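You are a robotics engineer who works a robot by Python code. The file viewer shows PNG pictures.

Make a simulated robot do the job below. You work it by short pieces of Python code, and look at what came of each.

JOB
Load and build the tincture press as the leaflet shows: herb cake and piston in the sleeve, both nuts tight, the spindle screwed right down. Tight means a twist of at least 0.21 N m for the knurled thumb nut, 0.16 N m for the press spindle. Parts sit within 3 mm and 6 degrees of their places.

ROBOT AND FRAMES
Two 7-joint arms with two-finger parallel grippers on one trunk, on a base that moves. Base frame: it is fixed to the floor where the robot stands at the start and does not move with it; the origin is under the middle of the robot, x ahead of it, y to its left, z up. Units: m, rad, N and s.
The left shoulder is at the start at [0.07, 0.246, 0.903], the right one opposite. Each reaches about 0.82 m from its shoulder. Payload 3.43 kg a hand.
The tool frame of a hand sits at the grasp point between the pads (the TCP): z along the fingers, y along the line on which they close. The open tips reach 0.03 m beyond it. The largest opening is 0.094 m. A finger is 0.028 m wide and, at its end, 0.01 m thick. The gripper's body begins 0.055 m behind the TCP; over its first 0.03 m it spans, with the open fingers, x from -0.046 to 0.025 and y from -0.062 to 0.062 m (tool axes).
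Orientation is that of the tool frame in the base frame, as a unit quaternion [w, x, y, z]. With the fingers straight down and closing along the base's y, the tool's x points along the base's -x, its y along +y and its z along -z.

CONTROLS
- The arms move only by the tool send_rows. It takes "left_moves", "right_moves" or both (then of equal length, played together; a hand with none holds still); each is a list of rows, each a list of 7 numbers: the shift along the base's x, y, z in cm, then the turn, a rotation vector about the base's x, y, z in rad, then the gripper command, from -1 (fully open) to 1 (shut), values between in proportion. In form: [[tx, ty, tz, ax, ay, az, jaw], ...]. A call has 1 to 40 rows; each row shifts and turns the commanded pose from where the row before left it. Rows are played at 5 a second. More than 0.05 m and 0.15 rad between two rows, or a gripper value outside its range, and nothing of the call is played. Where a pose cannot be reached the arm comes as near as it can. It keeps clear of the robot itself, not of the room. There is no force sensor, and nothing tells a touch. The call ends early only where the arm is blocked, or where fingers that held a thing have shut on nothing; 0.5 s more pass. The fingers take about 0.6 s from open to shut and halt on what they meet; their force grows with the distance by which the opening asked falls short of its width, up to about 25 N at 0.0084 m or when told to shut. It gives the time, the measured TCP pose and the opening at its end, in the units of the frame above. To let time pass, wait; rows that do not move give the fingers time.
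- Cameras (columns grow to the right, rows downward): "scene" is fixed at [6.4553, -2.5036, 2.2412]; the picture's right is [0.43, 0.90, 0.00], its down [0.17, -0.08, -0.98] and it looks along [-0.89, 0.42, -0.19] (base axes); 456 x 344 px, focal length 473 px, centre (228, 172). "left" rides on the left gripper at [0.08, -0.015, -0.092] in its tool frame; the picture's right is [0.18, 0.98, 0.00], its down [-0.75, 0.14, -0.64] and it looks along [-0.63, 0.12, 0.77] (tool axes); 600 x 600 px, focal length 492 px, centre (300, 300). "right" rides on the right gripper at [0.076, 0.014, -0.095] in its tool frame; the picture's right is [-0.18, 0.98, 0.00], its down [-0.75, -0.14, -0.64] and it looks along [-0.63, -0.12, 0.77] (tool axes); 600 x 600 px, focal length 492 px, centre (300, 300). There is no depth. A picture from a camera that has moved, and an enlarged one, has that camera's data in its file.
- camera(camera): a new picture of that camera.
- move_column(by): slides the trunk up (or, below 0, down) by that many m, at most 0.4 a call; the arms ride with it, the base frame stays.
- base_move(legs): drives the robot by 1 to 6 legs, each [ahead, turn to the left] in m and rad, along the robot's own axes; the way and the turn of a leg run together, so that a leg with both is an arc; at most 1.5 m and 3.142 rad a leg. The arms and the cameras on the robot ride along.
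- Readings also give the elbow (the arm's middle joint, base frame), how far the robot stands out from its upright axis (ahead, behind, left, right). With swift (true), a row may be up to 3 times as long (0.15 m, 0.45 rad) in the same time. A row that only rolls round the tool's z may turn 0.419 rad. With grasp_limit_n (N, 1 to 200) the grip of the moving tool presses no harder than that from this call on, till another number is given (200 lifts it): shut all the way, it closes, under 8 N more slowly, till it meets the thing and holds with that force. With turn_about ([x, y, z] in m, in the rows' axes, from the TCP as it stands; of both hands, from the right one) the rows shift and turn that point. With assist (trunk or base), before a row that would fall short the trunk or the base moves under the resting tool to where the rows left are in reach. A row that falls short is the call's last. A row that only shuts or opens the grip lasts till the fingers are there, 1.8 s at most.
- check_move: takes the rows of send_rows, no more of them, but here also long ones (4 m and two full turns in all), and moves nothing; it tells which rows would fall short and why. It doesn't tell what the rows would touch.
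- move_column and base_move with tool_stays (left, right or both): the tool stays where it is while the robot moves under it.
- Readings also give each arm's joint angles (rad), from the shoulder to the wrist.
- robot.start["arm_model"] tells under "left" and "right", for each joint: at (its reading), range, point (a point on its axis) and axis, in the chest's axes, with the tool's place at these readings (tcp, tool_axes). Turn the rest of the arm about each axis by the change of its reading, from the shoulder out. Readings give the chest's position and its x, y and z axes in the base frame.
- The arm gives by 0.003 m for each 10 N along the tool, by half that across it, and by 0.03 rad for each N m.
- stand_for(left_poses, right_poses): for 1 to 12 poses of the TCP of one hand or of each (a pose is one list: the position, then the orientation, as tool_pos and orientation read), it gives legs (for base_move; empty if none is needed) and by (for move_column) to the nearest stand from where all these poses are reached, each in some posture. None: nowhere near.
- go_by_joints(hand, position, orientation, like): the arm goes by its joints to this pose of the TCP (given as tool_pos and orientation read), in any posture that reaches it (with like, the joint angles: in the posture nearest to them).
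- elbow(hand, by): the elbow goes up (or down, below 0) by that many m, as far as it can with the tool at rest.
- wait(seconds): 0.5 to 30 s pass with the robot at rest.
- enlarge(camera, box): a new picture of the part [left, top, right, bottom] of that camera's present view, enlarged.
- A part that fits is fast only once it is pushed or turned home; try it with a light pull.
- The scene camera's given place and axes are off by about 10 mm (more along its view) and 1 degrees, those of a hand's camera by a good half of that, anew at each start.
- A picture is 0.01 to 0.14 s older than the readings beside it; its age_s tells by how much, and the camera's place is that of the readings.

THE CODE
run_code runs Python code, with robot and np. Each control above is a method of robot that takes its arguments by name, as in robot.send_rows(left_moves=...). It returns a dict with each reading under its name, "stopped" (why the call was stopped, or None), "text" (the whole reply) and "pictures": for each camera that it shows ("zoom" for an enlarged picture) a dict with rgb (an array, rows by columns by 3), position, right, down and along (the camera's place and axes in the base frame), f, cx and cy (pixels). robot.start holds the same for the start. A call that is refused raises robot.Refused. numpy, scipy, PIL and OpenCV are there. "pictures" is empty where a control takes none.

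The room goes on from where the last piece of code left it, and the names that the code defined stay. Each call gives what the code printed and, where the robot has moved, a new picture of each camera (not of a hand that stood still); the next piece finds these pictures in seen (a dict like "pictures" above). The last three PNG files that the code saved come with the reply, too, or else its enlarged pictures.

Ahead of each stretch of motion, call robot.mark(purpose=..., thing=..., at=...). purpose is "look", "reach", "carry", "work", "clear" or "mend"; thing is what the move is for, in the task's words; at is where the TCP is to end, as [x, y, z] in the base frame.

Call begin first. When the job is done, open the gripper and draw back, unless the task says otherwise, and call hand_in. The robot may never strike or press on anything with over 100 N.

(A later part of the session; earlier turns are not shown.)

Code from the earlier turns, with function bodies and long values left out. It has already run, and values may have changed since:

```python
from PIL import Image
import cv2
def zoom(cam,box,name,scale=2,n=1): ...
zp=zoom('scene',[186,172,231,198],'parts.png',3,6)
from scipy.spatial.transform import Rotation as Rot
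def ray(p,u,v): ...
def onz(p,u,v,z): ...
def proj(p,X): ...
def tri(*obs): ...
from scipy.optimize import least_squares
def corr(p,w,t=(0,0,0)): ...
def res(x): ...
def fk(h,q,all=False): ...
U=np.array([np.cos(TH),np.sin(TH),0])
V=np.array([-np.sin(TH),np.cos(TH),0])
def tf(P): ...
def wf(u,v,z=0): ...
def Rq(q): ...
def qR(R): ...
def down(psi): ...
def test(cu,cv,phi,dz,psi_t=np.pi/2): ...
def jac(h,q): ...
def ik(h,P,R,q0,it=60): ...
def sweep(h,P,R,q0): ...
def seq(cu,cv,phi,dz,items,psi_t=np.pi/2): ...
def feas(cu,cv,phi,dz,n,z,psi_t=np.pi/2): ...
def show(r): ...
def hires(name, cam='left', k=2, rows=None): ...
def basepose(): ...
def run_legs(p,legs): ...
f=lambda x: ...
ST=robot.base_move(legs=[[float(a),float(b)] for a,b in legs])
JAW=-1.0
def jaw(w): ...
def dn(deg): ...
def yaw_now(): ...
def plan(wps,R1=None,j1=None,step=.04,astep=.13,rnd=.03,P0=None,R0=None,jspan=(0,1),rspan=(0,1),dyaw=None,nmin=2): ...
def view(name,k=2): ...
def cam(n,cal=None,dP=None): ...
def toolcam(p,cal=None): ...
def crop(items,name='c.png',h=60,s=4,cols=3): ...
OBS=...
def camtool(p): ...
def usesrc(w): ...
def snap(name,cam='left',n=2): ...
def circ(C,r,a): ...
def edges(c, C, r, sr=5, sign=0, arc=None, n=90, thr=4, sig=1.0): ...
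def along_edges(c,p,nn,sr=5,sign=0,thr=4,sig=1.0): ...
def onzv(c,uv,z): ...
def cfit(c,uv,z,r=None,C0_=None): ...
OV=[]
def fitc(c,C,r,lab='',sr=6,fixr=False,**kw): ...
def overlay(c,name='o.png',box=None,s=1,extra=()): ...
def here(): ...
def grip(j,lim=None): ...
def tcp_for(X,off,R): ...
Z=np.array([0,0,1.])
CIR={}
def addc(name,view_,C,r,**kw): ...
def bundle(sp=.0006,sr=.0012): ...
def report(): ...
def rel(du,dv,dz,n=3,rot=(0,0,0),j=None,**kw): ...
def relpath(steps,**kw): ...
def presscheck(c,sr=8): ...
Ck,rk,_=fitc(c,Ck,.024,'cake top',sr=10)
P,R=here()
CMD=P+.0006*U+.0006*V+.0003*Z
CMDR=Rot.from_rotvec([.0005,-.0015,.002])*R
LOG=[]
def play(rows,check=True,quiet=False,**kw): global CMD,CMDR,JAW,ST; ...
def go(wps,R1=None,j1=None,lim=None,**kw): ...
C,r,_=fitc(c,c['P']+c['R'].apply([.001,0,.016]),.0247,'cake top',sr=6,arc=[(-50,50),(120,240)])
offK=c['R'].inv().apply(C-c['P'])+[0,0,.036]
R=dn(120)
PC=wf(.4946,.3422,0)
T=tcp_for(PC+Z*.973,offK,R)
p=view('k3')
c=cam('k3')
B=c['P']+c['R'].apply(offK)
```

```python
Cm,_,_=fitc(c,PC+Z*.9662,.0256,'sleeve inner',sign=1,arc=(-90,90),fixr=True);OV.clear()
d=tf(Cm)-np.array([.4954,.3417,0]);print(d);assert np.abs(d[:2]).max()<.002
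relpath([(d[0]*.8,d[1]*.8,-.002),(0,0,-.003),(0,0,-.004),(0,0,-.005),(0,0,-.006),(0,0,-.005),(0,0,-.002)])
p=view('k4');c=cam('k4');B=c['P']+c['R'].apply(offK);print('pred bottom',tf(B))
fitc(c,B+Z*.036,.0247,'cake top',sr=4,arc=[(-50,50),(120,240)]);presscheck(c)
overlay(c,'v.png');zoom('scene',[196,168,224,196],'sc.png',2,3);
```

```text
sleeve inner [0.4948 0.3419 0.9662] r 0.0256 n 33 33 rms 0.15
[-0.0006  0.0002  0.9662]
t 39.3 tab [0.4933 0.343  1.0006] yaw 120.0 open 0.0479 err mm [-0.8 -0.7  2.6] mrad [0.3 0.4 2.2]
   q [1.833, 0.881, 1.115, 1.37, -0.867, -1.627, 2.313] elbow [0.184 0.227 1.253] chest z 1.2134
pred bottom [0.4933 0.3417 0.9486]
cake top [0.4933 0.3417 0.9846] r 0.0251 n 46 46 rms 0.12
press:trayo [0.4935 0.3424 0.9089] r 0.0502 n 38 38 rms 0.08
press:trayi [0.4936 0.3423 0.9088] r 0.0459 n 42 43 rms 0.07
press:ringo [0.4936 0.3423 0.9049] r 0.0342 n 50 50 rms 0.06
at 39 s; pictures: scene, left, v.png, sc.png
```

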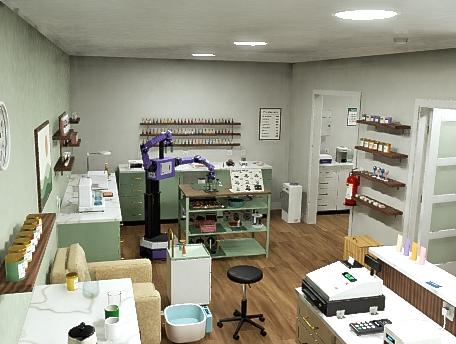

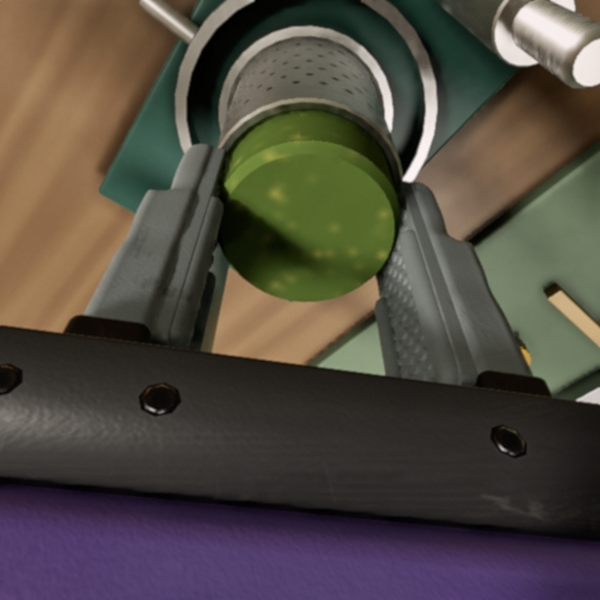

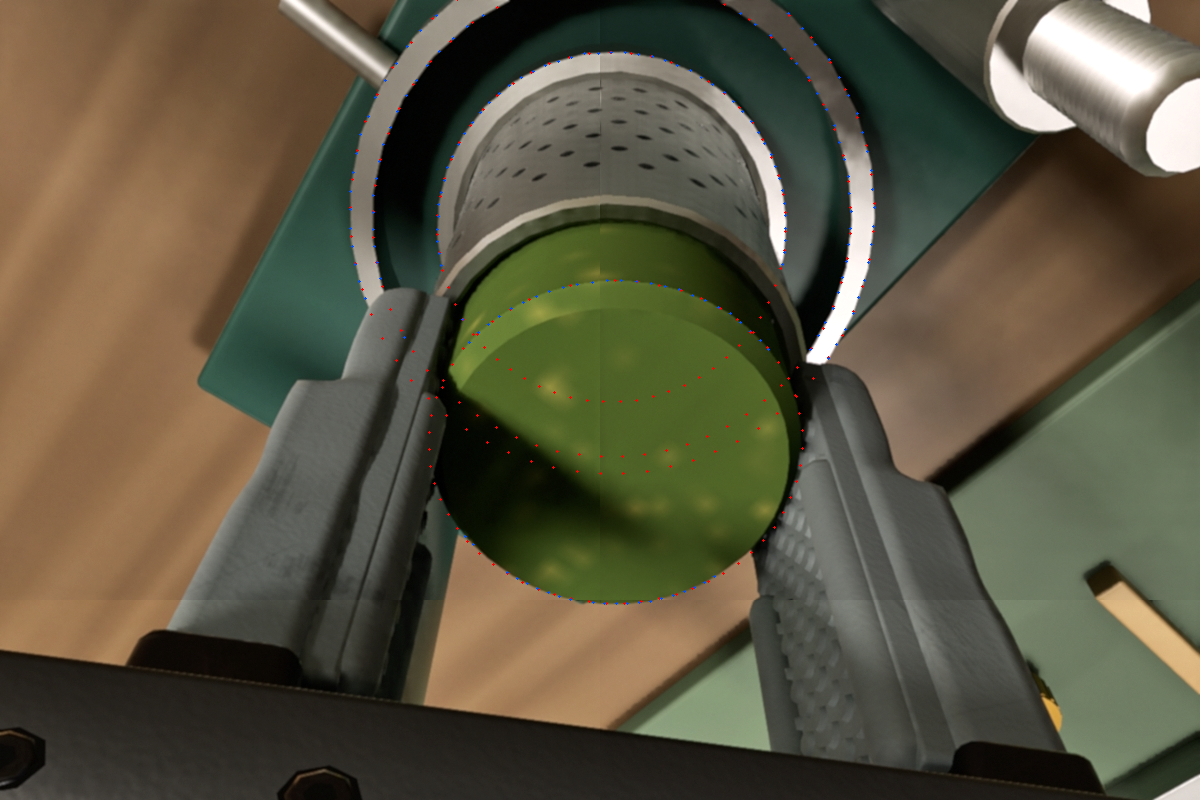

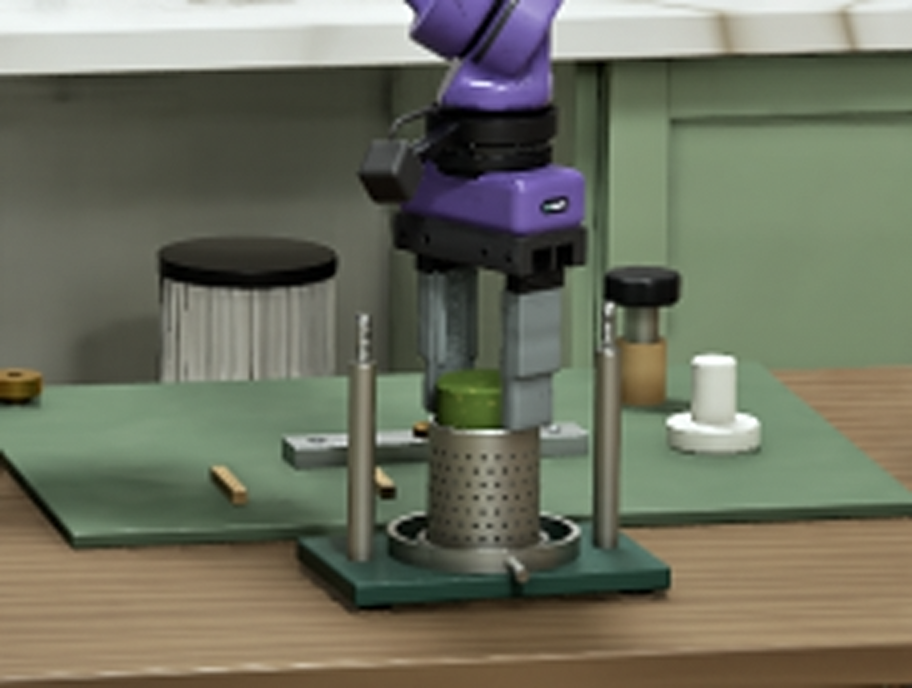

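```python
robot.mark(purpose='clear',thing='herb cake',at=(CMD+Z*.03).tolist())
grip(jaw(.058))
p=view('k5');c=cam('k5')
im=p['rgb'][:800].astype(float);c['rgb']=(255*(p['rgb']/255)**.55).astype(np.uint8)
overlay(c,'v.png',box=[350,100,880,560],s=2,extra=[(PC+Z*.9342,.0227)])
```

```text
t 40.0 tab [0.4927 0.3428 0.9981] yaw 120.0 open 0.0579 err mm [-1.4 -1.   0.1] mrad [0.6 0.2 2.3]
   q [1.829, 0.883, 1.114, 1.375, -0.874, -1.62, 2.313] elbow [0.184 0.227 1.251] chest z 1.2122
at 40 s; pictures: scene, left, v.png
```

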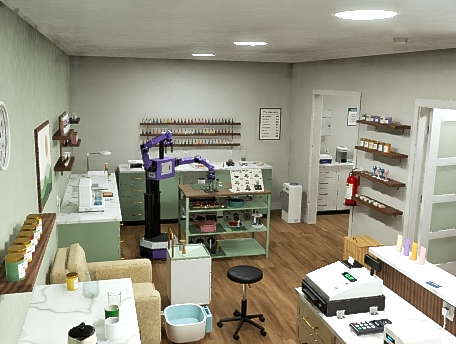

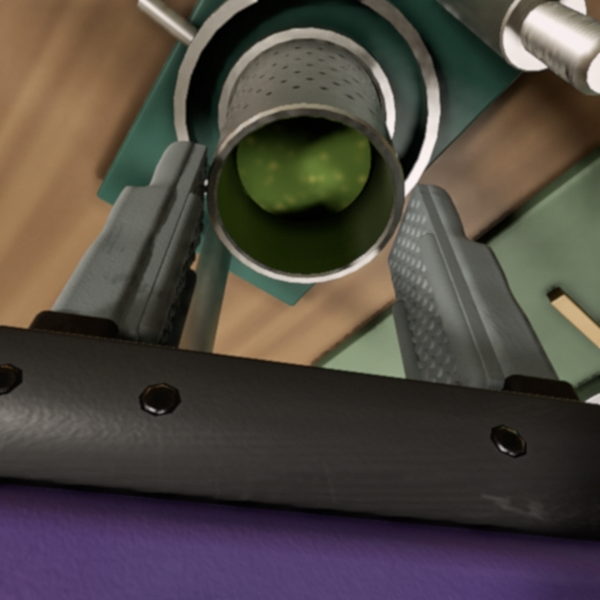

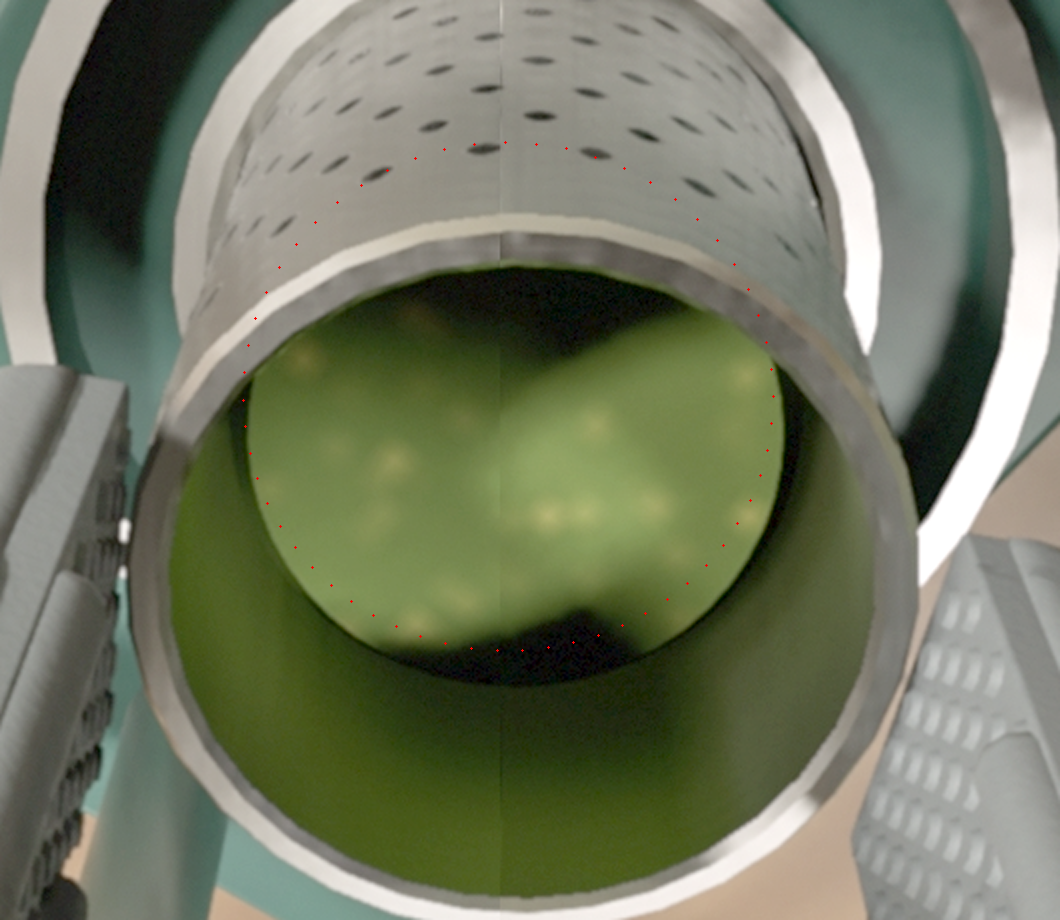

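```python
crop([('b1',636,220)],'c1.png',h=80,s=5,cols=1)
crop([('k1',610,360),('k5',610,320)],'c2.png',h=200,s=2,cols=2)
im=zp['rgb'][160:220,160:225];Image.fromarray(cv2.resize(im,None,fx=12,fy=12,interpolation=cv2.INTER_CUBIC)).save('c3.png')
```

```text
at 40 s; pictures: c1.png, c2.png, c3.png
```

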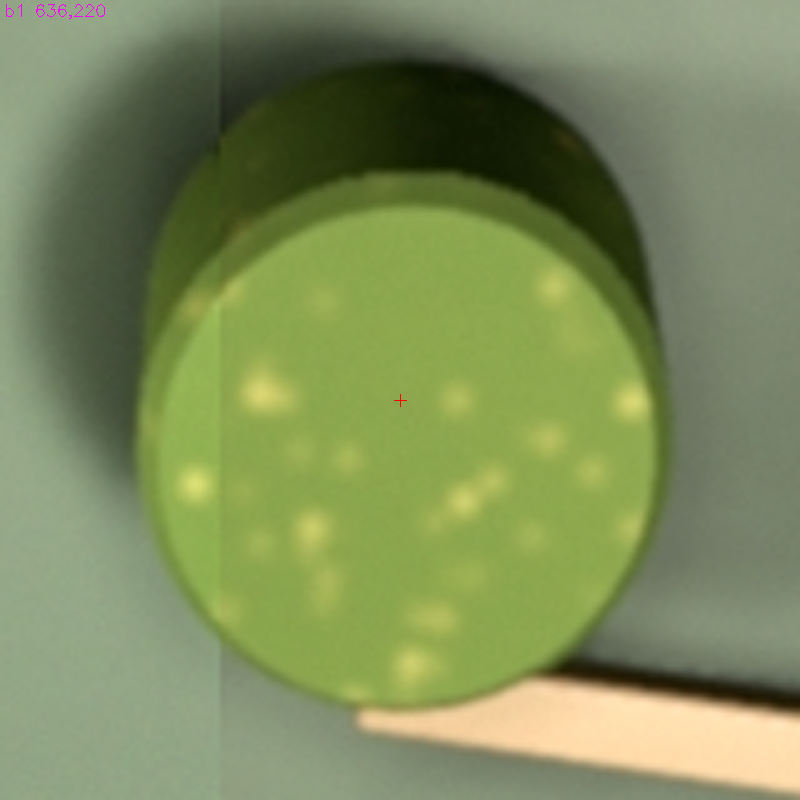

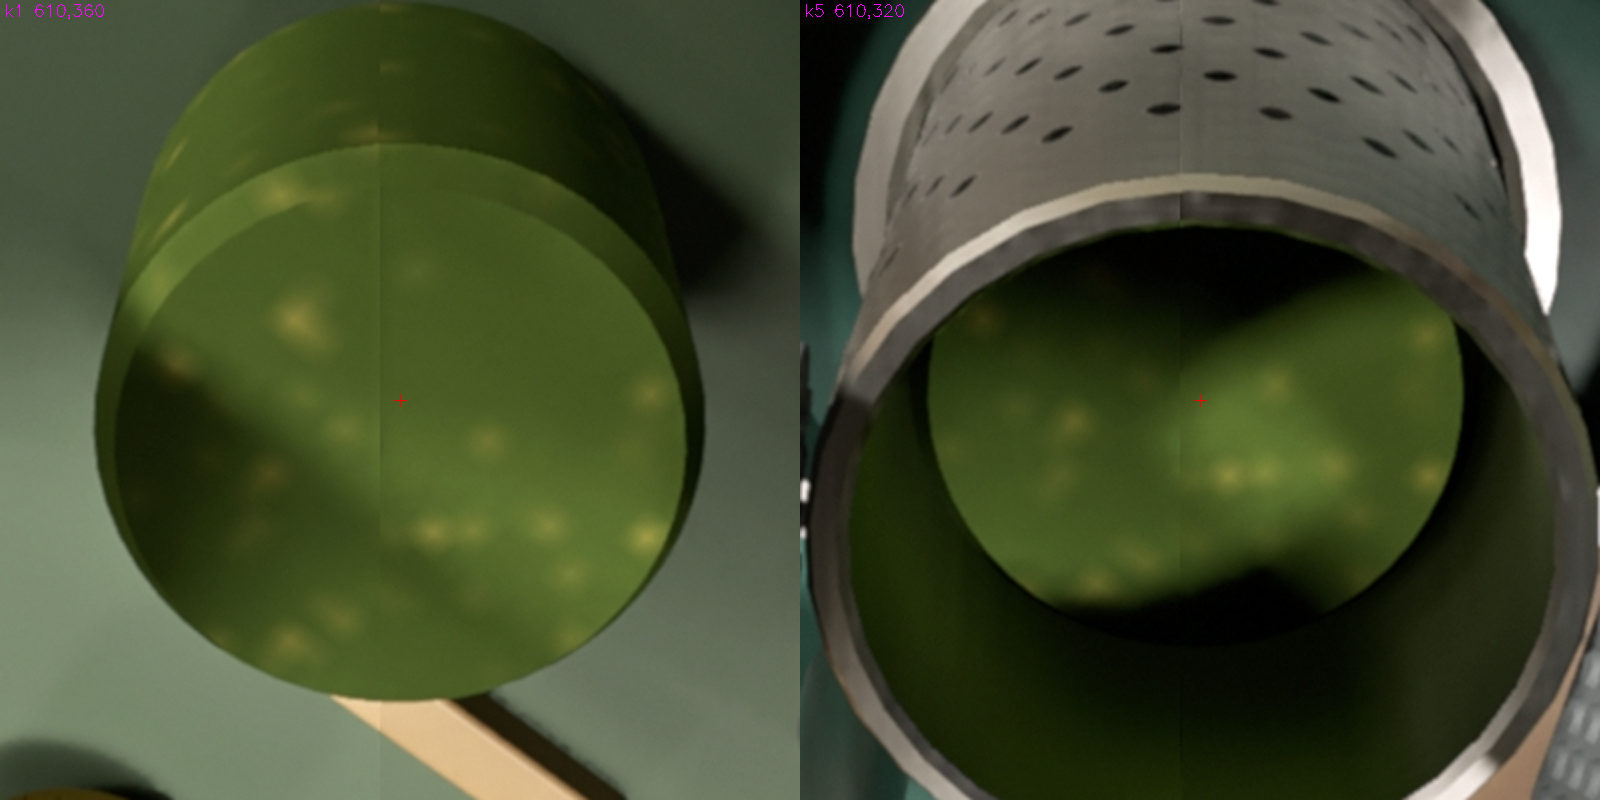

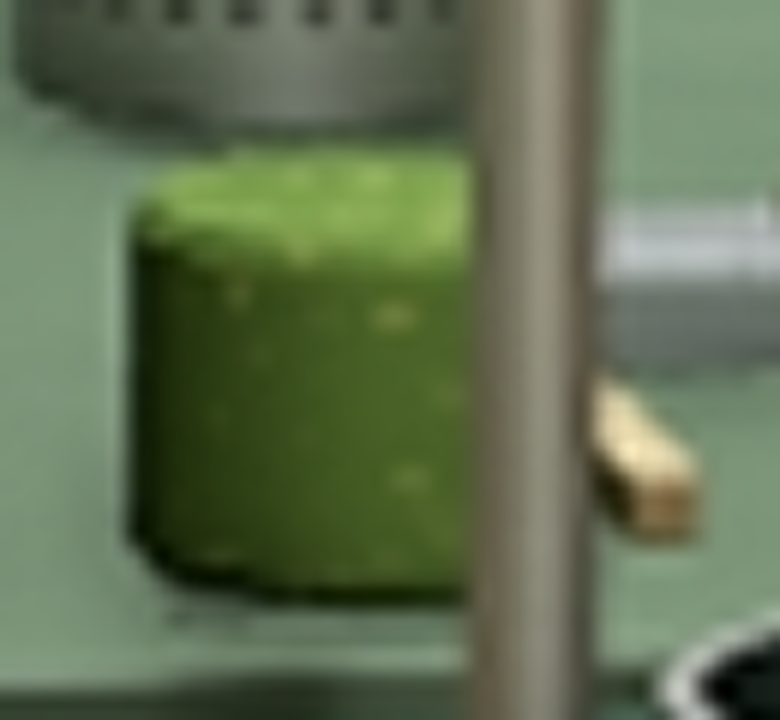

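```python
sb=np.array([(632,402),(553,287),(464,500),(312,529),(411,664),(195,485)])/5+[556,140]
sk=np.array([(647,537),(650,393),(433,532),(268,473),(288,642),(178,363)])/2+[410,160]
s5=np.array([(628,478),(628,337),(428,476),(273,423),(296,583),(186,319)])/2+[410,120]
for i in(0,1,4,5):OBS['cake%d'%i]=[('b1',*sb[i]),('k1',*sk[i])]
OV.clear()
for v in('b1','k1'):addc('nut2:o',v,wf(.317,.373,.905),.015,sign=-1,sr=8)
for v in('k3','k4','k5','s4','s5'):
    for k,sg in(('press:trayo',-1),('press:trayi',1),('press:ringo',-1)):addc(k,v,CIR[k]['C'],CIR[k]['r'],sign=sg,sr=8)
OBS['stud1'].append(('k3',1081.5,42))
OV.clear()
CAL,X,D,s=bundle();report()
Pk=np.array([tri((cam('b1',dP=D['b1']),*a),(cam('k1',dP=D['k1']),*b))[0] for a,b in zip(sb,sk)]);zk=Pk[:,2].mean();print(Pk[:,2])
c1=cam('k1',dP=D['k1']);Pk=onzv(c1,sk,zk)
Cc,rc,_=cfit(c1,np.array([(115,440),(686,440),(400,701),(240,237),(600,268),(200,622),(600,625)])/2+[410,160],zk);print(tf(Cc),rc)
c5=cam('k5',dP=D['k5'])
s_=least_squares(lambda x:(proj(c5,x[:3]+Rot.from_rotvec([0,0,x[3]]).apply(Pk-Cc))-s5).ravel(),[*PC[:2],.935,0]);print(tf(s_.x[:3]),s_.fun)
for z in(.932,.935,.938,.941):
    C,r,_=cfit(c5,np.array([(129,400),(663,400),(180,525),(250,605),(600,545),(530,610)])/2+[410,120],z);print(tf(C),r)
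print({k:v[3:] for k,v in D.items()})
```

```text
nut2:o b1 [0.3178 0.373  0.905 ] r 0.0153 n 89 90 rms 0.08
nut2:o k1 [0.3169 0.374  0.905 ] r 0.0151 n 51 51 rms 0.09
press:trayo k3 [0.4943 0.3413 0.9089] r 0.0501 n 42 42 rms 0.09
press:trayi k3 [0.4944 0.3412 0.9088] r 0.0457 n 43 43 rms 0.09
press:ringo k3 [0.4943 0.3413 0.9049] r 0.0341 n 50 51 rms 0.06
press:trayo k4 [0.4935 0.3424 0.9089] r 0.0502 n 38 38 rms 0.08
press:trayi k4 [0.4936 0.3423 0.9088] r 0.0459 n 42 43 rms 0.07
press:ringo k4 [0.4936 0.3423 0.9049] r 0.0342 n 50 50 rms 0.06
press:trayo k5 [0.4925 0.3422 0.9089] r 0.0505 n 40 40 rms 0.08
press:trayi k5 [0.4926 0.3421 0.9088] r 0.0461 n 44 45 rms 0.09
press:ringo k5 [0.4953 0.3418 0.9049] r 0.0345 n 13 17 rms 0.15
press:trayo s4 [0.4945 0.3423 0.9089] r 0.0500 n 38 38 rms 0.07
press:trayi s4 [0.4945 0.3422 0.9088] r 0.0458 n 48 50 rms 0.07
press:ringo s4 [0.4945 0.3422 0.9049] r 0.0340 n 50 50 rms 0.05
press:trayo s5 [0.4939 0.3422 0.9089] r 0.0501 n 42 42 rms 0.07
press:trayi s5 [0.494  0.3421 0.9088] r 0.0458 n 45 46 rms 0.09
press:ringo s5 [0.494  0.3421 0.9049] r 0.0341 n 49 49 rms 0.08
cost 576.4 dof 1380 cal [ 0.0077 -0.0023  0.0032 -0.0084  0.0012 -0.0061  0.0136] sd [0.0012 0.0012 0.0015 0.0003 0.0003 0.0004 0.0002]
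stud1 [0.4988 0.2759 1.0257]
stud2 [0.4901 0.4082 1.0244]
m4 [0.3854 0.6053 0.8914]
m2 [0.0274 0.6067 0.8908]
leaf [0.4063 0.5948 0.8851]
hole2 [0.2342 0.44   0.9038]
pist [0.2362 0.5282 0.9386]
bc [0.4343 0.4218 0.8971]
cake0 [0.3174 0.2842 0.9308]
cake1 [0.3264 0.2752 0.9309]
cake4 [0.3332 0.311  0.9311]
cake5 [0.3553 0.2972 0.9304]
press:ringo [0.4942 0.3419 0.9054] 0.0341
press:trayo [0.4942 0.3419 0.9097] 0.05
press:trayi [0.4942 0.3419 0.9093] 0.0458
nut2:o [0.317  0.3728 0.9062] 0.0151
[0.9308 0.9309 0.9309 0.9305 0.931  0.9305]
[0.3366 0.2927 0.9308] 0.02225737458822521
[0.4937 0.3435 0.9366] [-0.0567 -0.3965 -0.9032 -0.1973  0.0537  0.211   0.1697 -0.4783 -0.1509  1.9837  0.8755 -0.9706]
[0.4925 0.3449 0.932 ] 0.023308177373287685
[0.4934 0.3439 0.935 ] 0.02287754269625066
[0.493  0.3443 0.938 ] 0.020870538335941997
[0.494  0.3432 0.941 ] 0.02048701625184405
{'a0': array([ 0., -0., -0.]), 'a1': array([-0.0001, -0.0002, -0.0001]), 'a3': array([-0.0004,  0.0001,  0.0001]), 'b1': array([-0.0003,  0.0002, -0.0004]), 'k1': array([-0.0004, -0.0002, -0.0001]), 'k3': array([0.0001, 0.0006, 0.0004]), 'k4': array([ 0.0005, -0.0003, -0.0001]), 'k5': array([ 0.0008,  0.0002, -0.0012]), 's3': array([-0.0001, -0.    ,  0.0005]), 's4': array([-0.0003, -0.0002,  0.0005]), 's5': array([ 0.0002, -0.0002,  0.0004])}
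at 40 s; pictures: none, as the robot has not moved
```

```python
del CIR['press:ringo']['obs']['k5']
PC=CIR['press:trayo']['C']*[1,1,0]
Cp=X['pist'].copy()
robot.mark(purpose='reach',thing='piston',at=(Cp+Z*.0145).tolist())
go([CMD*[1,1,0]+Z*1.03,wf(.41,.35,1.04),Cp*[1,1,0]+Z*1.03,Cp*[1,1,0]+Z*.982],dn(120),jaw(.044),rnd=.04)
p=view('p1');c=cam('p1');Cp,rp,_=fitc(c,Cp,.011,'stem top',sr=10);overlay(c,'v.png')
```

```text
t 43.0 tab [0.2349 0.5275 0.9818] yaw 120.0 open 0.045 err mm [-1.3 -0.7 -0.2] mrad [ 3.1 -0.6  0.3]
   q [1.745, 1.189, 1.117, 0.86, -0.827, -1.667, 1.534] elbow [0.1   0.223 1.226] chest z 1.2126
stem top [0.2359 0.5283 0.9386] r 0.0117 n 70 78 rms 0.14
at 43 s; pictures: scene, left, v.png
```

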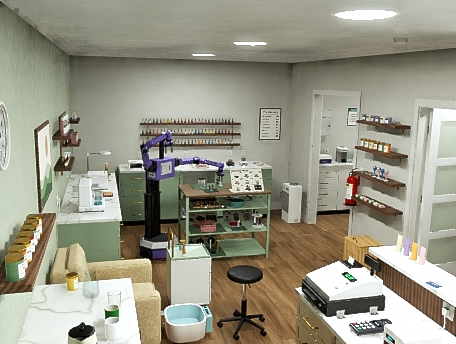

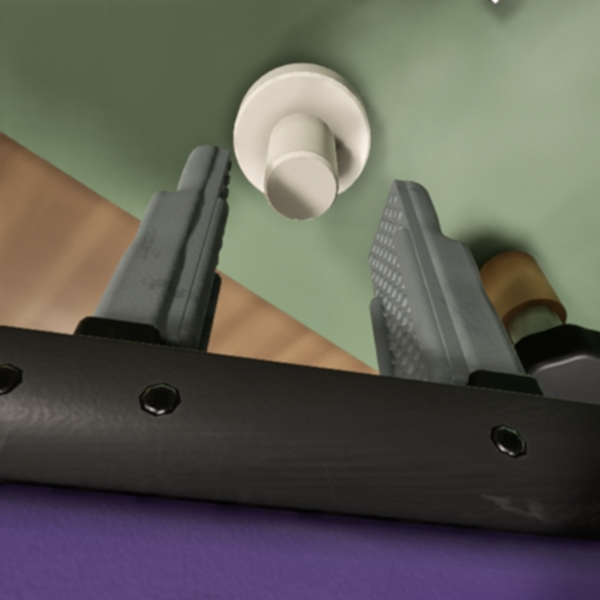

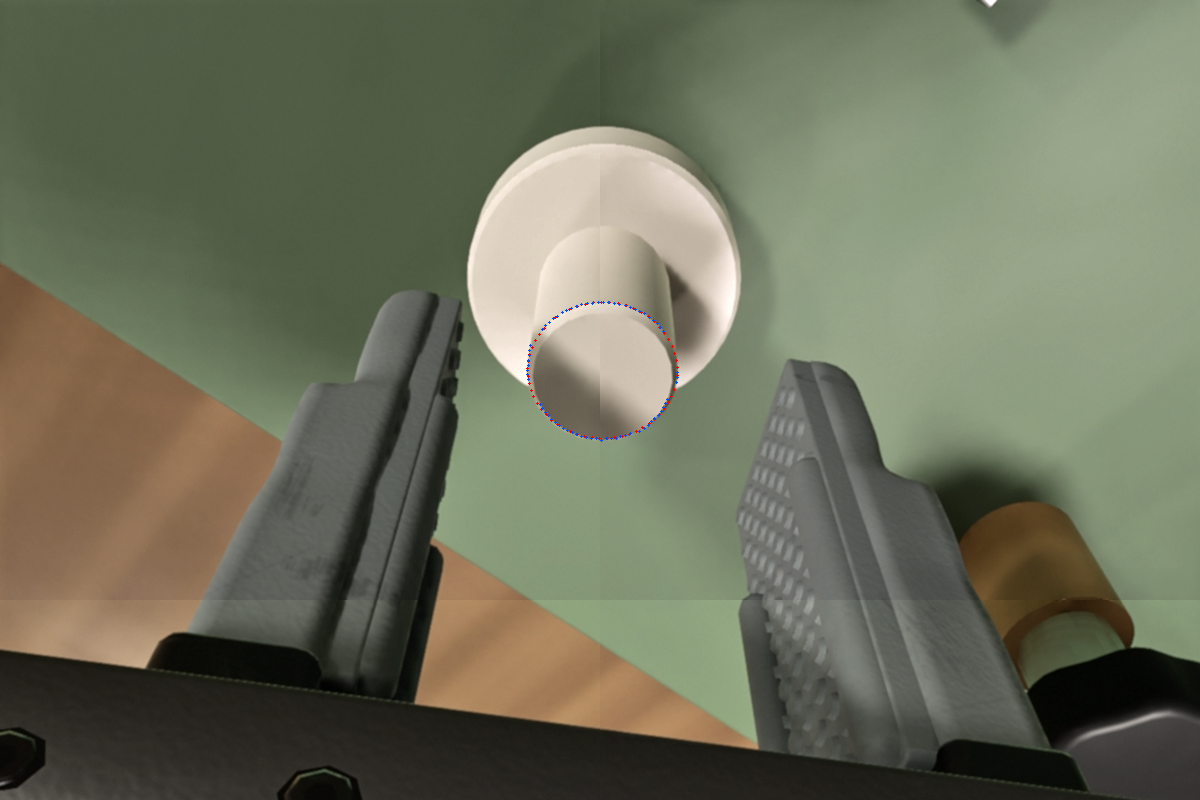

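```python
go([wf(.2366,.5288,.954)],dn(120),step=.02)
grip(1,15)
p=hires('p2');c=cam('p2');C,r,_=fitc(c,c['P']*[1,1,0]+Z*.902,.025,'disc',sr=10,arc=(-70,70),sign=-1)
C,r,_=fitc(c,c['P']*[1,1,0]+Z*.9386,.0117,'stem',sr=10,arc=[(-50,50),(130,230)])
offP=c['R'].inv().apply(C*[1,1,0]+Z*.8908-c['P']);print(offP);overlay(c,'p2.png')
assert .02<ST['left_opening']<.027 and np.abs(offP[:2]).max()<.003
R=dn(120);T=tcp_for(PC+Z*.974,offP,R)
robot.mark(purpose='carry',thing='piston',at=tcp_for(PC+Z*.937,offP,R).tolist())
go([CMD*[1,1,0]+Z*1.05,wf(.40,.35,1.065),T*[1,1,0]+Z*1.063,T],R,rnd=.05)
p=view('p3');c=cam('p3');B=c['P']+c['R'].apply(offP);print('pred bottom',tf(B))
fitc(c,B+Z*.0478,.0117,'stem',sr=4,arc=[(-50,50),(130,230)]);fitc(c,B+Z*.0015,.0248,'disc bot',sr=4,arc=(-60,60),sign=-1);presscheck(c)
Cm,_,_=fitc(c,PC+Z*.967,.0255,'sleeve inner',sign=1,arc=(-90,90),fixr=True)
overlay(c,'v.png');zoom('scene',[196,168,224,196],'sc.png',2,3);
```

```text
t 43.9 tab [0.2354 0.5273 0.9528] yaw 120.0 open 0.045 err mm [-1.2 -1.5 -1.2] mrad [ 3.8 -0.9  1.1]
   q [1.681, 1.164, 1.098, 0.829, -0.815, -1.581, 1.484] elbow [0.104 0.225 1.217] chest z 1.2126
t 45.2 tab [0.2364 0.5277 0.9529] yaw 120.0 open 0.0231 err mm [-0.2 -1.1 -1.1] mrad [ 2.9 -1.1  0.7]
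   q [1.677, 1.159, 1.098, 0.822, -0.812, -1.581, 1.48] elbow [0.109 0.225 1.215] chest z 1.2126
disc [0.2358 0.5283 0.902 ] r 0.0256 n 32 33 rms 0.04
stem [0.2361 0.5277 0.9386] r 0.0109 n 42 42 rms 0.03
[-0.      0.0003  0.0621]
t 48.5 tab [0.4939 0.3403 1.037 ] yaw 120.0 open 0.023 err mm [-0.6 -1.8  0.9] mrad [ 3.8 -1.6  0.7]
   q [1.892, 0.894, 1.14, 1.391, -0.819, -1.723, 2.361] elbow [0.179 0.227 1.265] chest z 1.2124
pred bottom [0.4936 0.3404 0.9749]
stem [0.4946 0.3384 1.0227] r 0.0131 n 14 14 rms 0.05
disc bot [0.4939 0.3401 0.9764] r 0.0249 n 17 17 rms 0.03
press:trayo [0.4937 0.3417 0.9097] r 0.0500 n 46 47 rms 0.09
press:trayi [0.4938 0.3417 0.9093] r 0.0458 n 45 45 rms 0.08
press:ringo [0.4937 0.3418 0.9054] r 0.0342 n 52 52 rms 0.06
sleeve inner [0.4948 0.3417 0.967 ] r 0.0255 n 28 29 rms 0.16
at 48 s; pictures: scene, left, p2.png, v.png, sc.png
```

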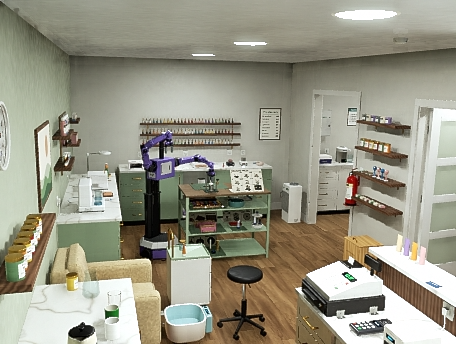

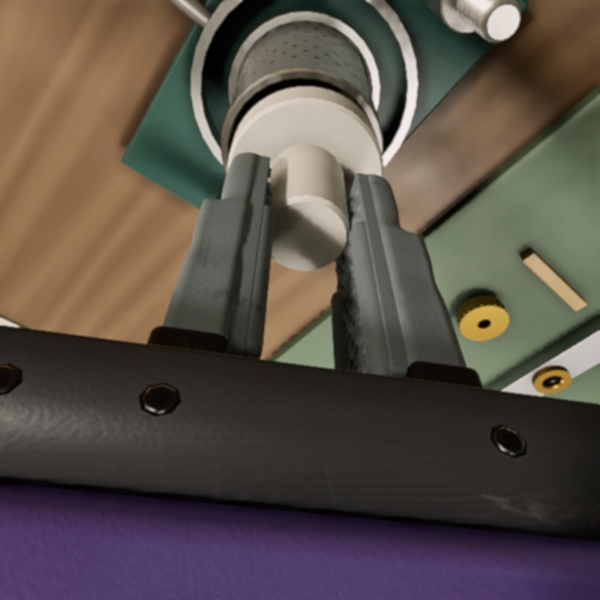

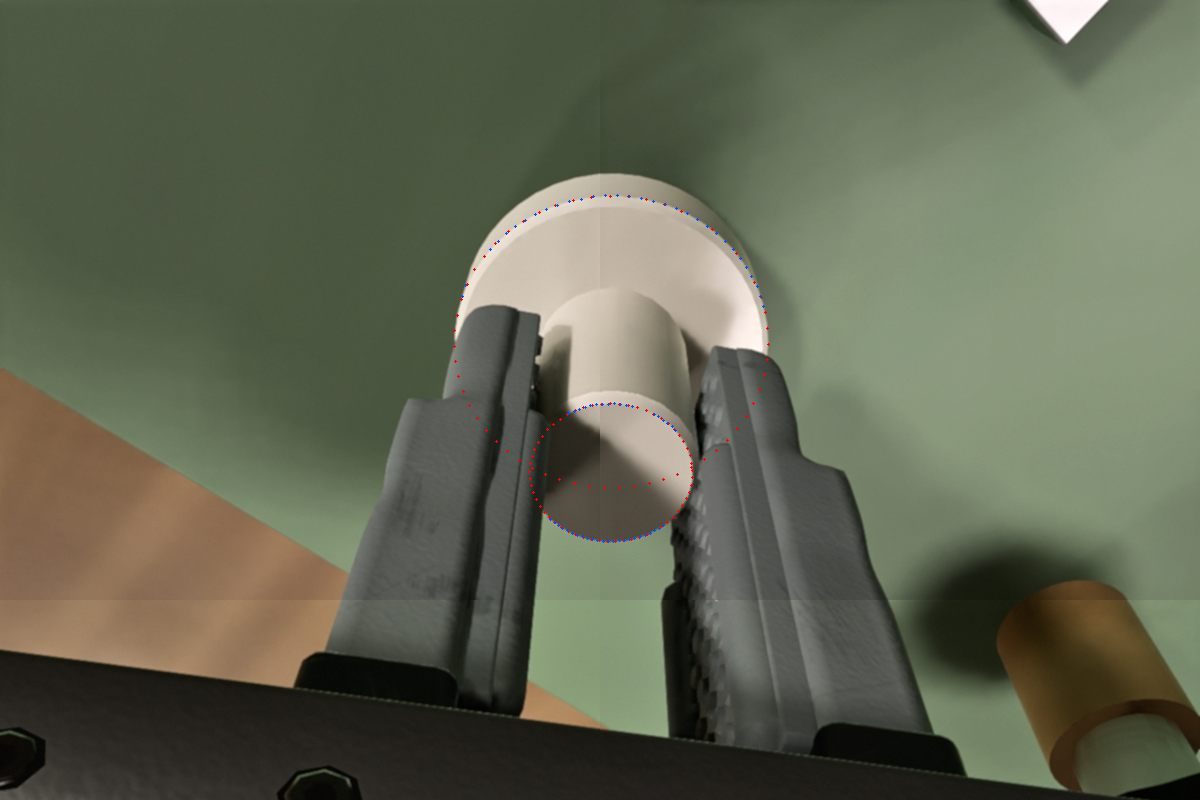

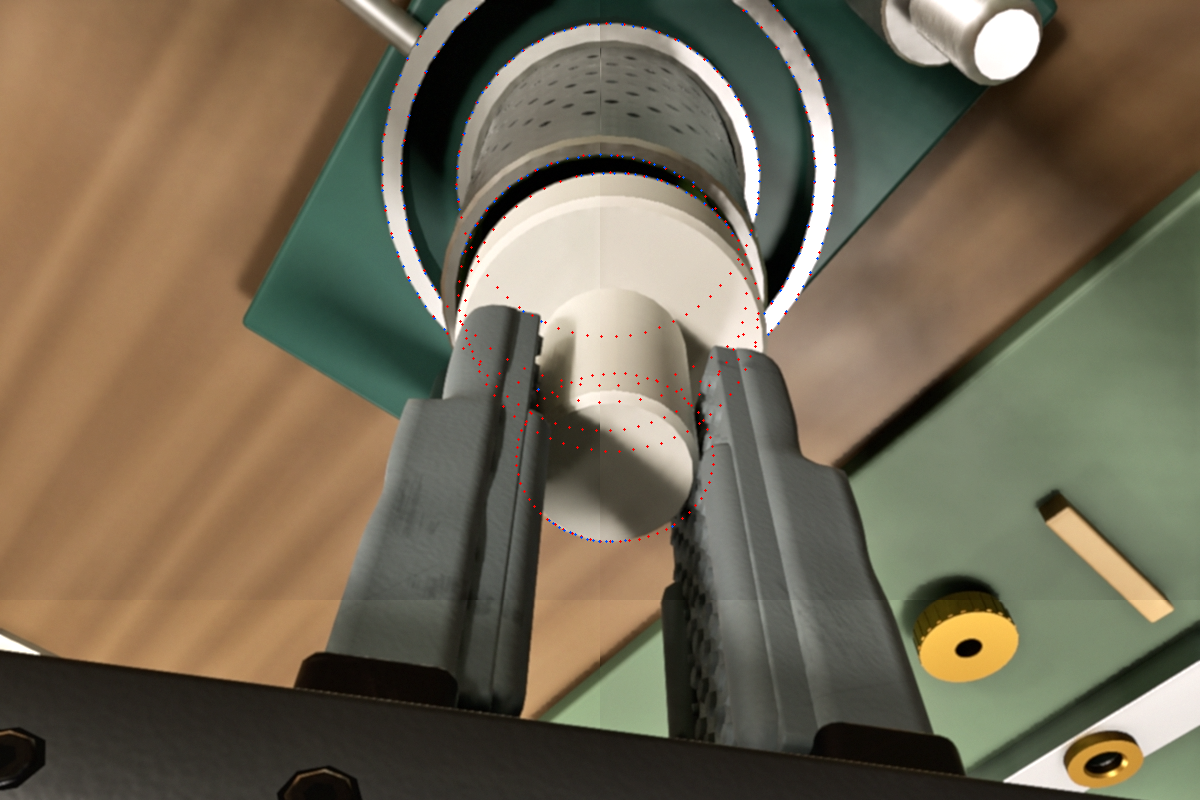

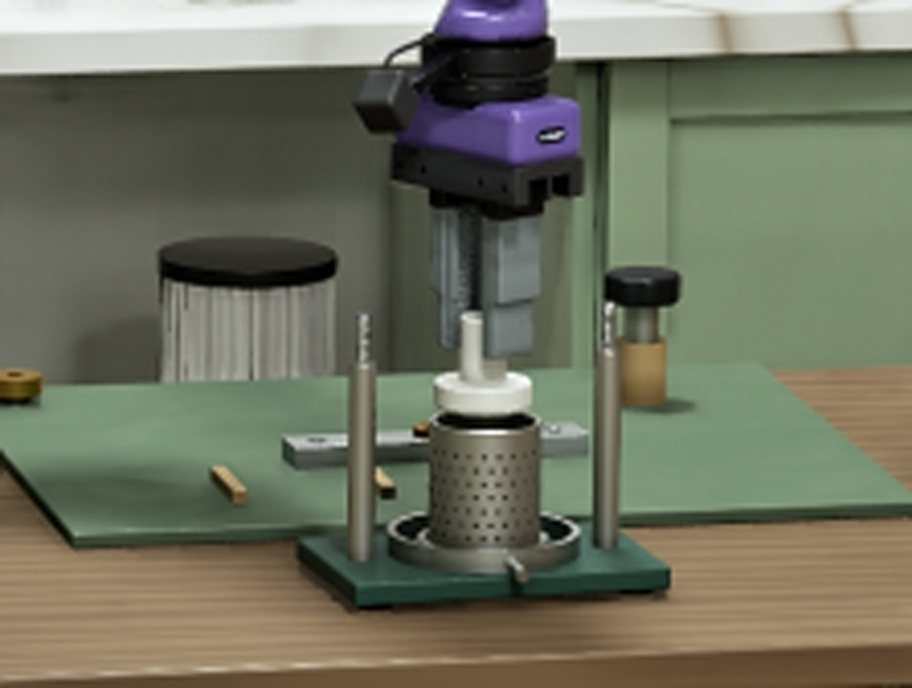

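```python
relpath([(.0005,.0011,-.002),(0,0,-.003),(0,0,-.003),(0,0,-.003),(0,0,-.002)])
p=view('p4');c=cam('p4');B=c['P']+c['R'].apply(offP);print('pred bottom',tf(B))
fitc(c,B+Z*.0478,.0109,'stem',sr=4,arc=[(-50,50),(130,230)]);presscheck(c)
Cm,_,_=fitc(c,PC+Z*.967,.0255,'sleeve inner',sign=1,arc=(-90,90),fixr=True)
overlay(c,'v.png');zoom('scene',[196,168,224,196],'sc.png',2,3);
```

```text
t 49.8 tab [0.4946 0.3422 1.0233] yaw 120.0 open 0.023 err mm [-0.4 -0.9  0.3] mrad [ 2.9 -0.5  0.7]
   q [1.871, 0.888, 1.131, 1.384, -0.838, -1.688, 2.342] elbow [0.18  0.227 1.264] chest z 1.2124
pred bottom [0.4943 0.3423 0.9613]
stem [0.4944 0.3424 1.0091] r 0.0110 n 39 39 rms 0.08
press:trayo [0.494  0.3418 0.9097] r 0.0500 n 45 47 rms 0.08
press:trayi [0.494  0.3418 0.9093] r 0.0457 n 45 47 rms 0.07
press:ringo [0.494  0.3418 0.9054] r 0.0341 n 51 54 rms 0.06
sleeve inner [0.4942 0.3414 0.967 ] r 0.0255 n 30 30 rms 0.16
at 50 s; pictures: scene, left, v.png, sc.png
```

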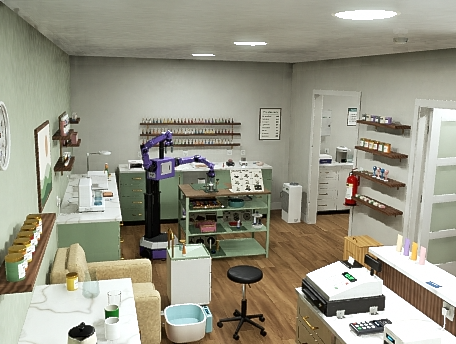

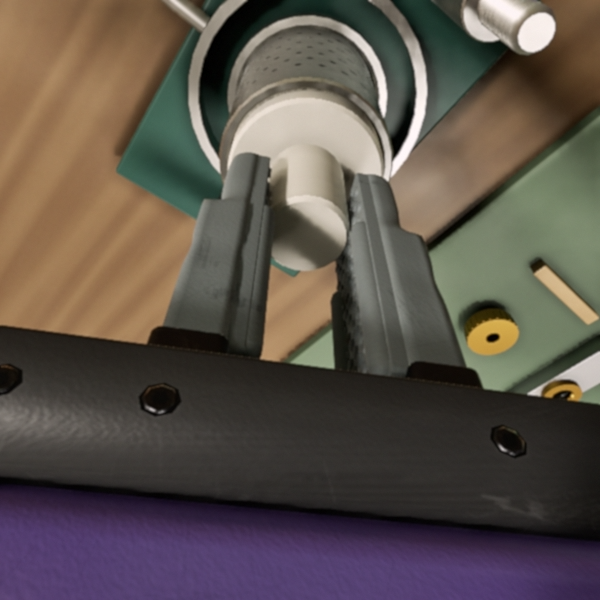

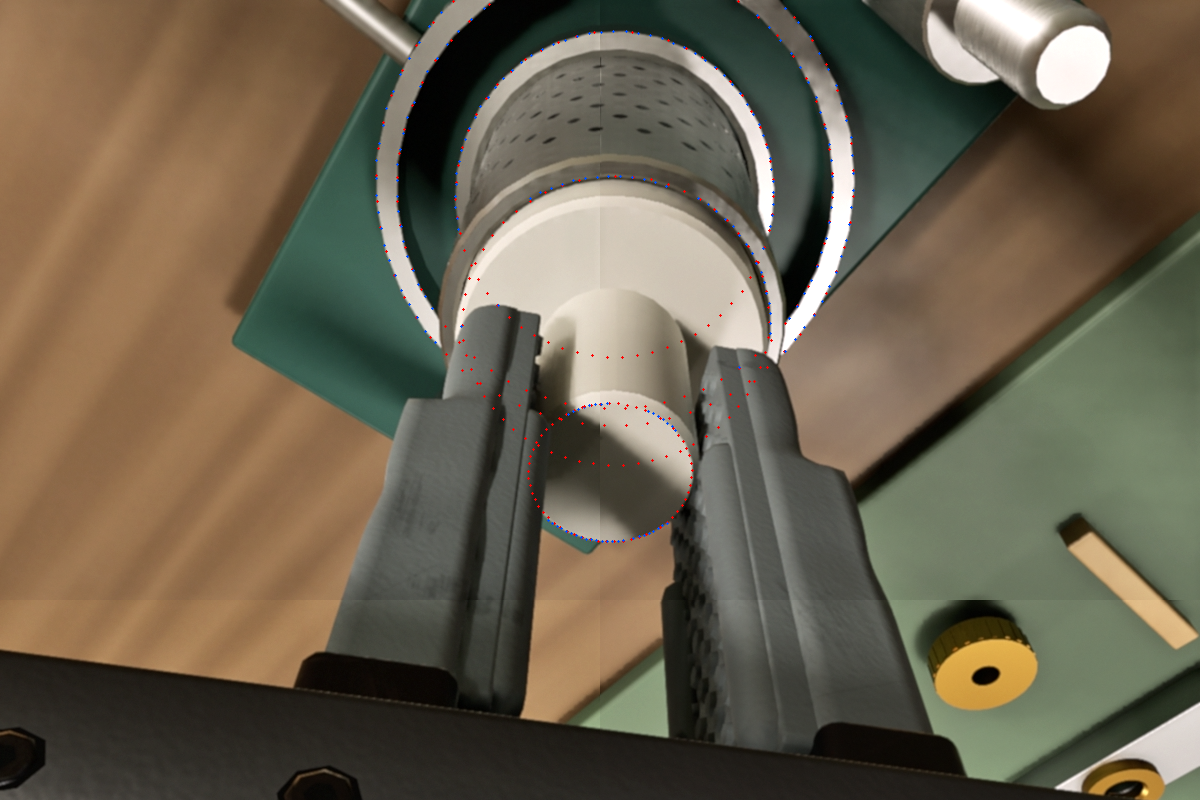

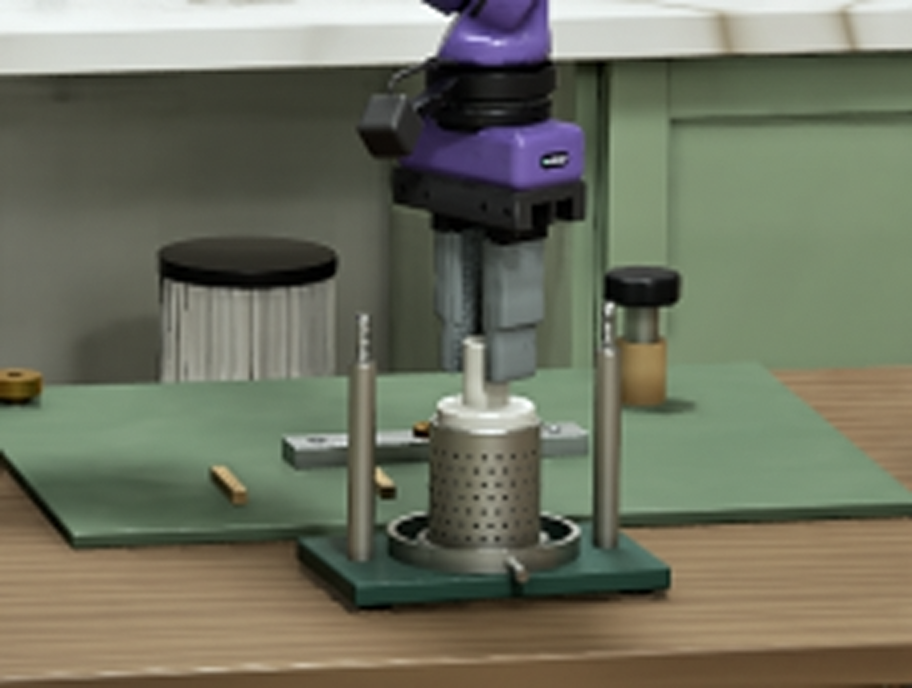

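```python
relpath([(-.0002,-.0003,-.004),(0,0,-.007),(0,0,-.007),(0,0,-.005),(0,0,-.0025)])
p=view('p5');c=cam('p5');B=c['P']+c['R'].apply(offP);print('pred bottom',tf(B))
fitc(c,B+Z*.0478,.0109,'stem',sr=4,arc=[(-50,50),(130,230)]);presscheck(c)
overlay(c,'v.png');zoom('scene',[196,168,224,196],'sc.png',2,3);
```

```text
t 51.1 tab [0.4937 0.3411 1.    ] yaw 120.0 open 0.023 err mm [-1.1 -1.7  2.4] mrad [ 6.8 -3.1  0.3]
   q [1.813, 0.892, 1.143, 1.382, -0.888, -1.635, 2.325] elbow [0.185 0.225 1.25 ] chest z 1.2139
pred bottom [0.4936 0.3414 0.9379]
stem [0.4936 0.3413 0.9857] r 0.0110 n 33 33 rms 0.09
press:trayo [0.4941 0.3417 0.9097] r 0.0500 n 46 46 rms 0.08
press:trayi [0.4941 0.3416 0.9093] r 0.0458 n 49 52 rms 0.08
press:ringo [0.4941 0.3417 0.9054] r 0.0341 n 51 54 rms 0.06
at 51 s; pictures: scene, left, v.png, sc.png
```

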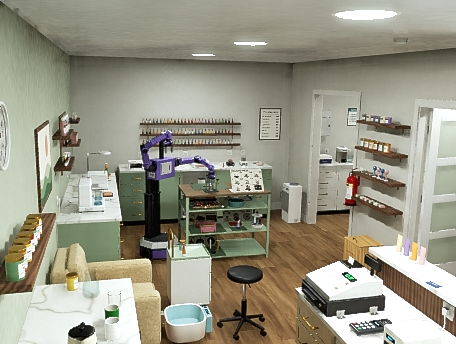

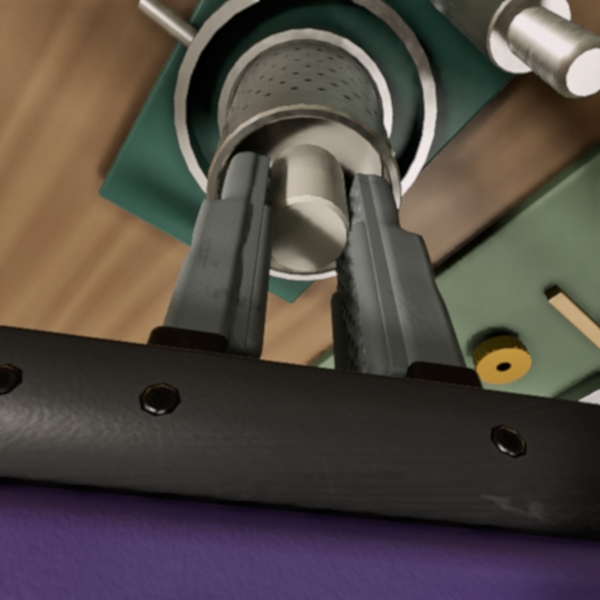

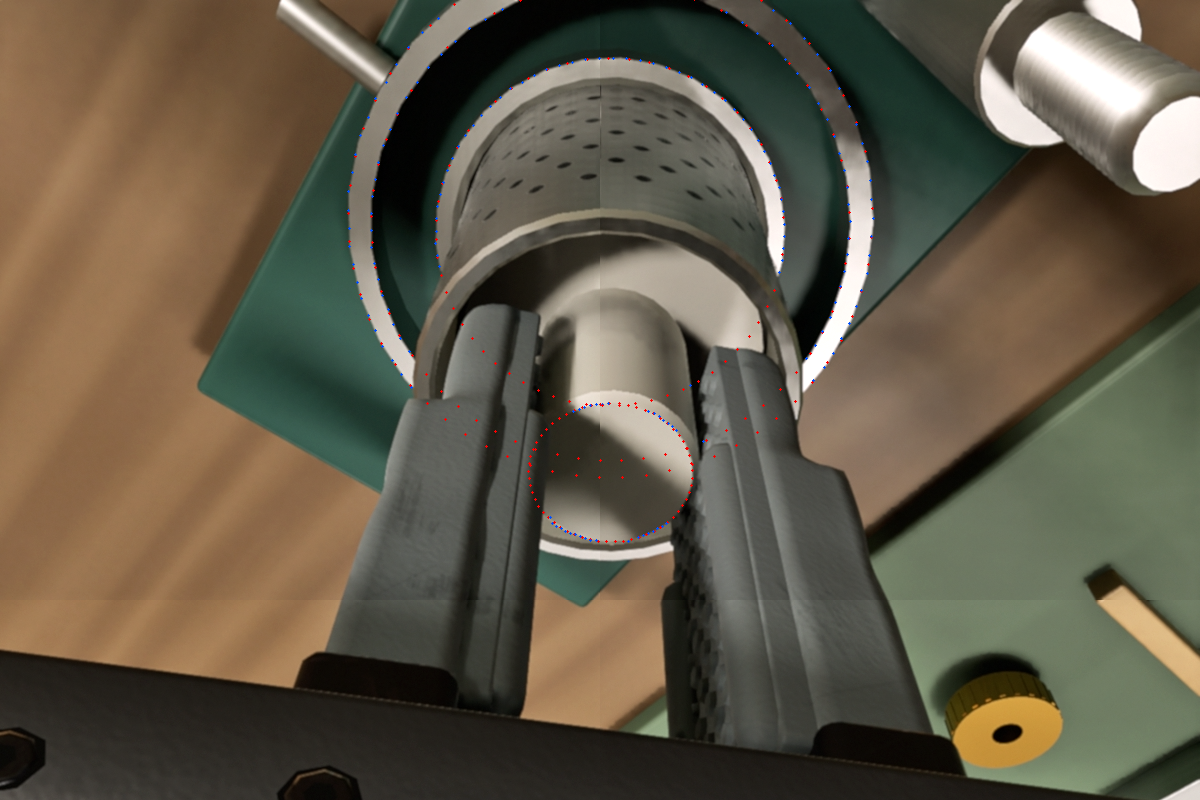

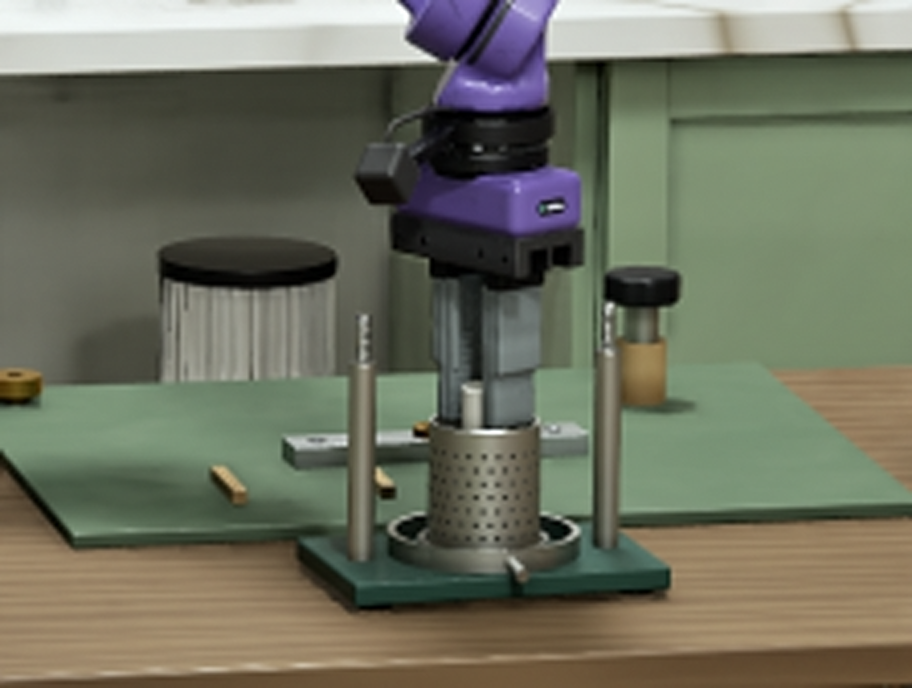

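```python
cb=cam('b1',dP=D['b1']);h1=onz(cb,823,272.5,.9035);h2=onz(cb,768.6,493.8,.9035);Cb=(h1+h2)/2
yb=np.degrees(np.arctan2((h2-h1)@V,(h2-h1)@U));print(tf(h1),tf(h2),np.linalg.norm(h2-h1),yb,np.linalg.norm(onz(cb,801,238,.9035)-onz(cb,858,243,.9035)))
# take the steady bias out of my record of the commanded pose
CMD=CMD-.0007*U-.001*V;CMDR=Rot.from_rotvec([.002,-.0005,.001])*CMDR
robot.mark(purpose='clear',thing='piston',at=(CMD+Z*.04).tolist())
rel(0,0,.002,n=2,j=jaw(.036))
robot.mark(purpose='reach',thing='crossbar',at=(Cb*[1,1,0]+Z*.923).tolist())
go([CMD*[1,1,0]+Z*1.04,wf(.41,.345,1.042),Cb*[1,1,0]+Z*1.01,Cb*[1,1,0]+Z*.96],dn(yb),jaw(.046),rnd=.025,rspan=(.2,.9))
p=view('x1');c=cam('x1');fitc(c,Cb+Z*.004,.012,'boss',sr=10,sign=-1);overlay(c,'v.png')
```

```text
[0.2405 0.3082 0.9035] [0.2342 0.4401 0.9035] 0.13202091371009111 92.75798711011453 0.02797774249651675
t 51.9 tab [0.4938 0.3405 1.0008] yaw 120.0 open 0.0362 err mm [-0.3 -1.4  1.2] mrad [ 2.4  0.6 -0.1]
   q [1.817, 0.892, 1.141, 1.384, -0.885, -1.639, 2.327] elbow [0.185 0.225 1.25 ] chest z 1.2137
t 54.7 tab [0.2362 0.3738 0.9591] yaw 92.5 open 0.0451 err mm [-1.1 -0.3 -0.9] mrad [-1.6  3.3 -2.4]
   q [1.99, 1.672, 1.011, 1.759, -1.107, -1.731, 1.553] elbow [-0.02   0.164  1.196] chest z 1.2118
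boss [0.2373 0.375  0.9075] r 0.0136 n 21 23 rms 0.19
at 55 s; pictures: scene, left, v.png
```

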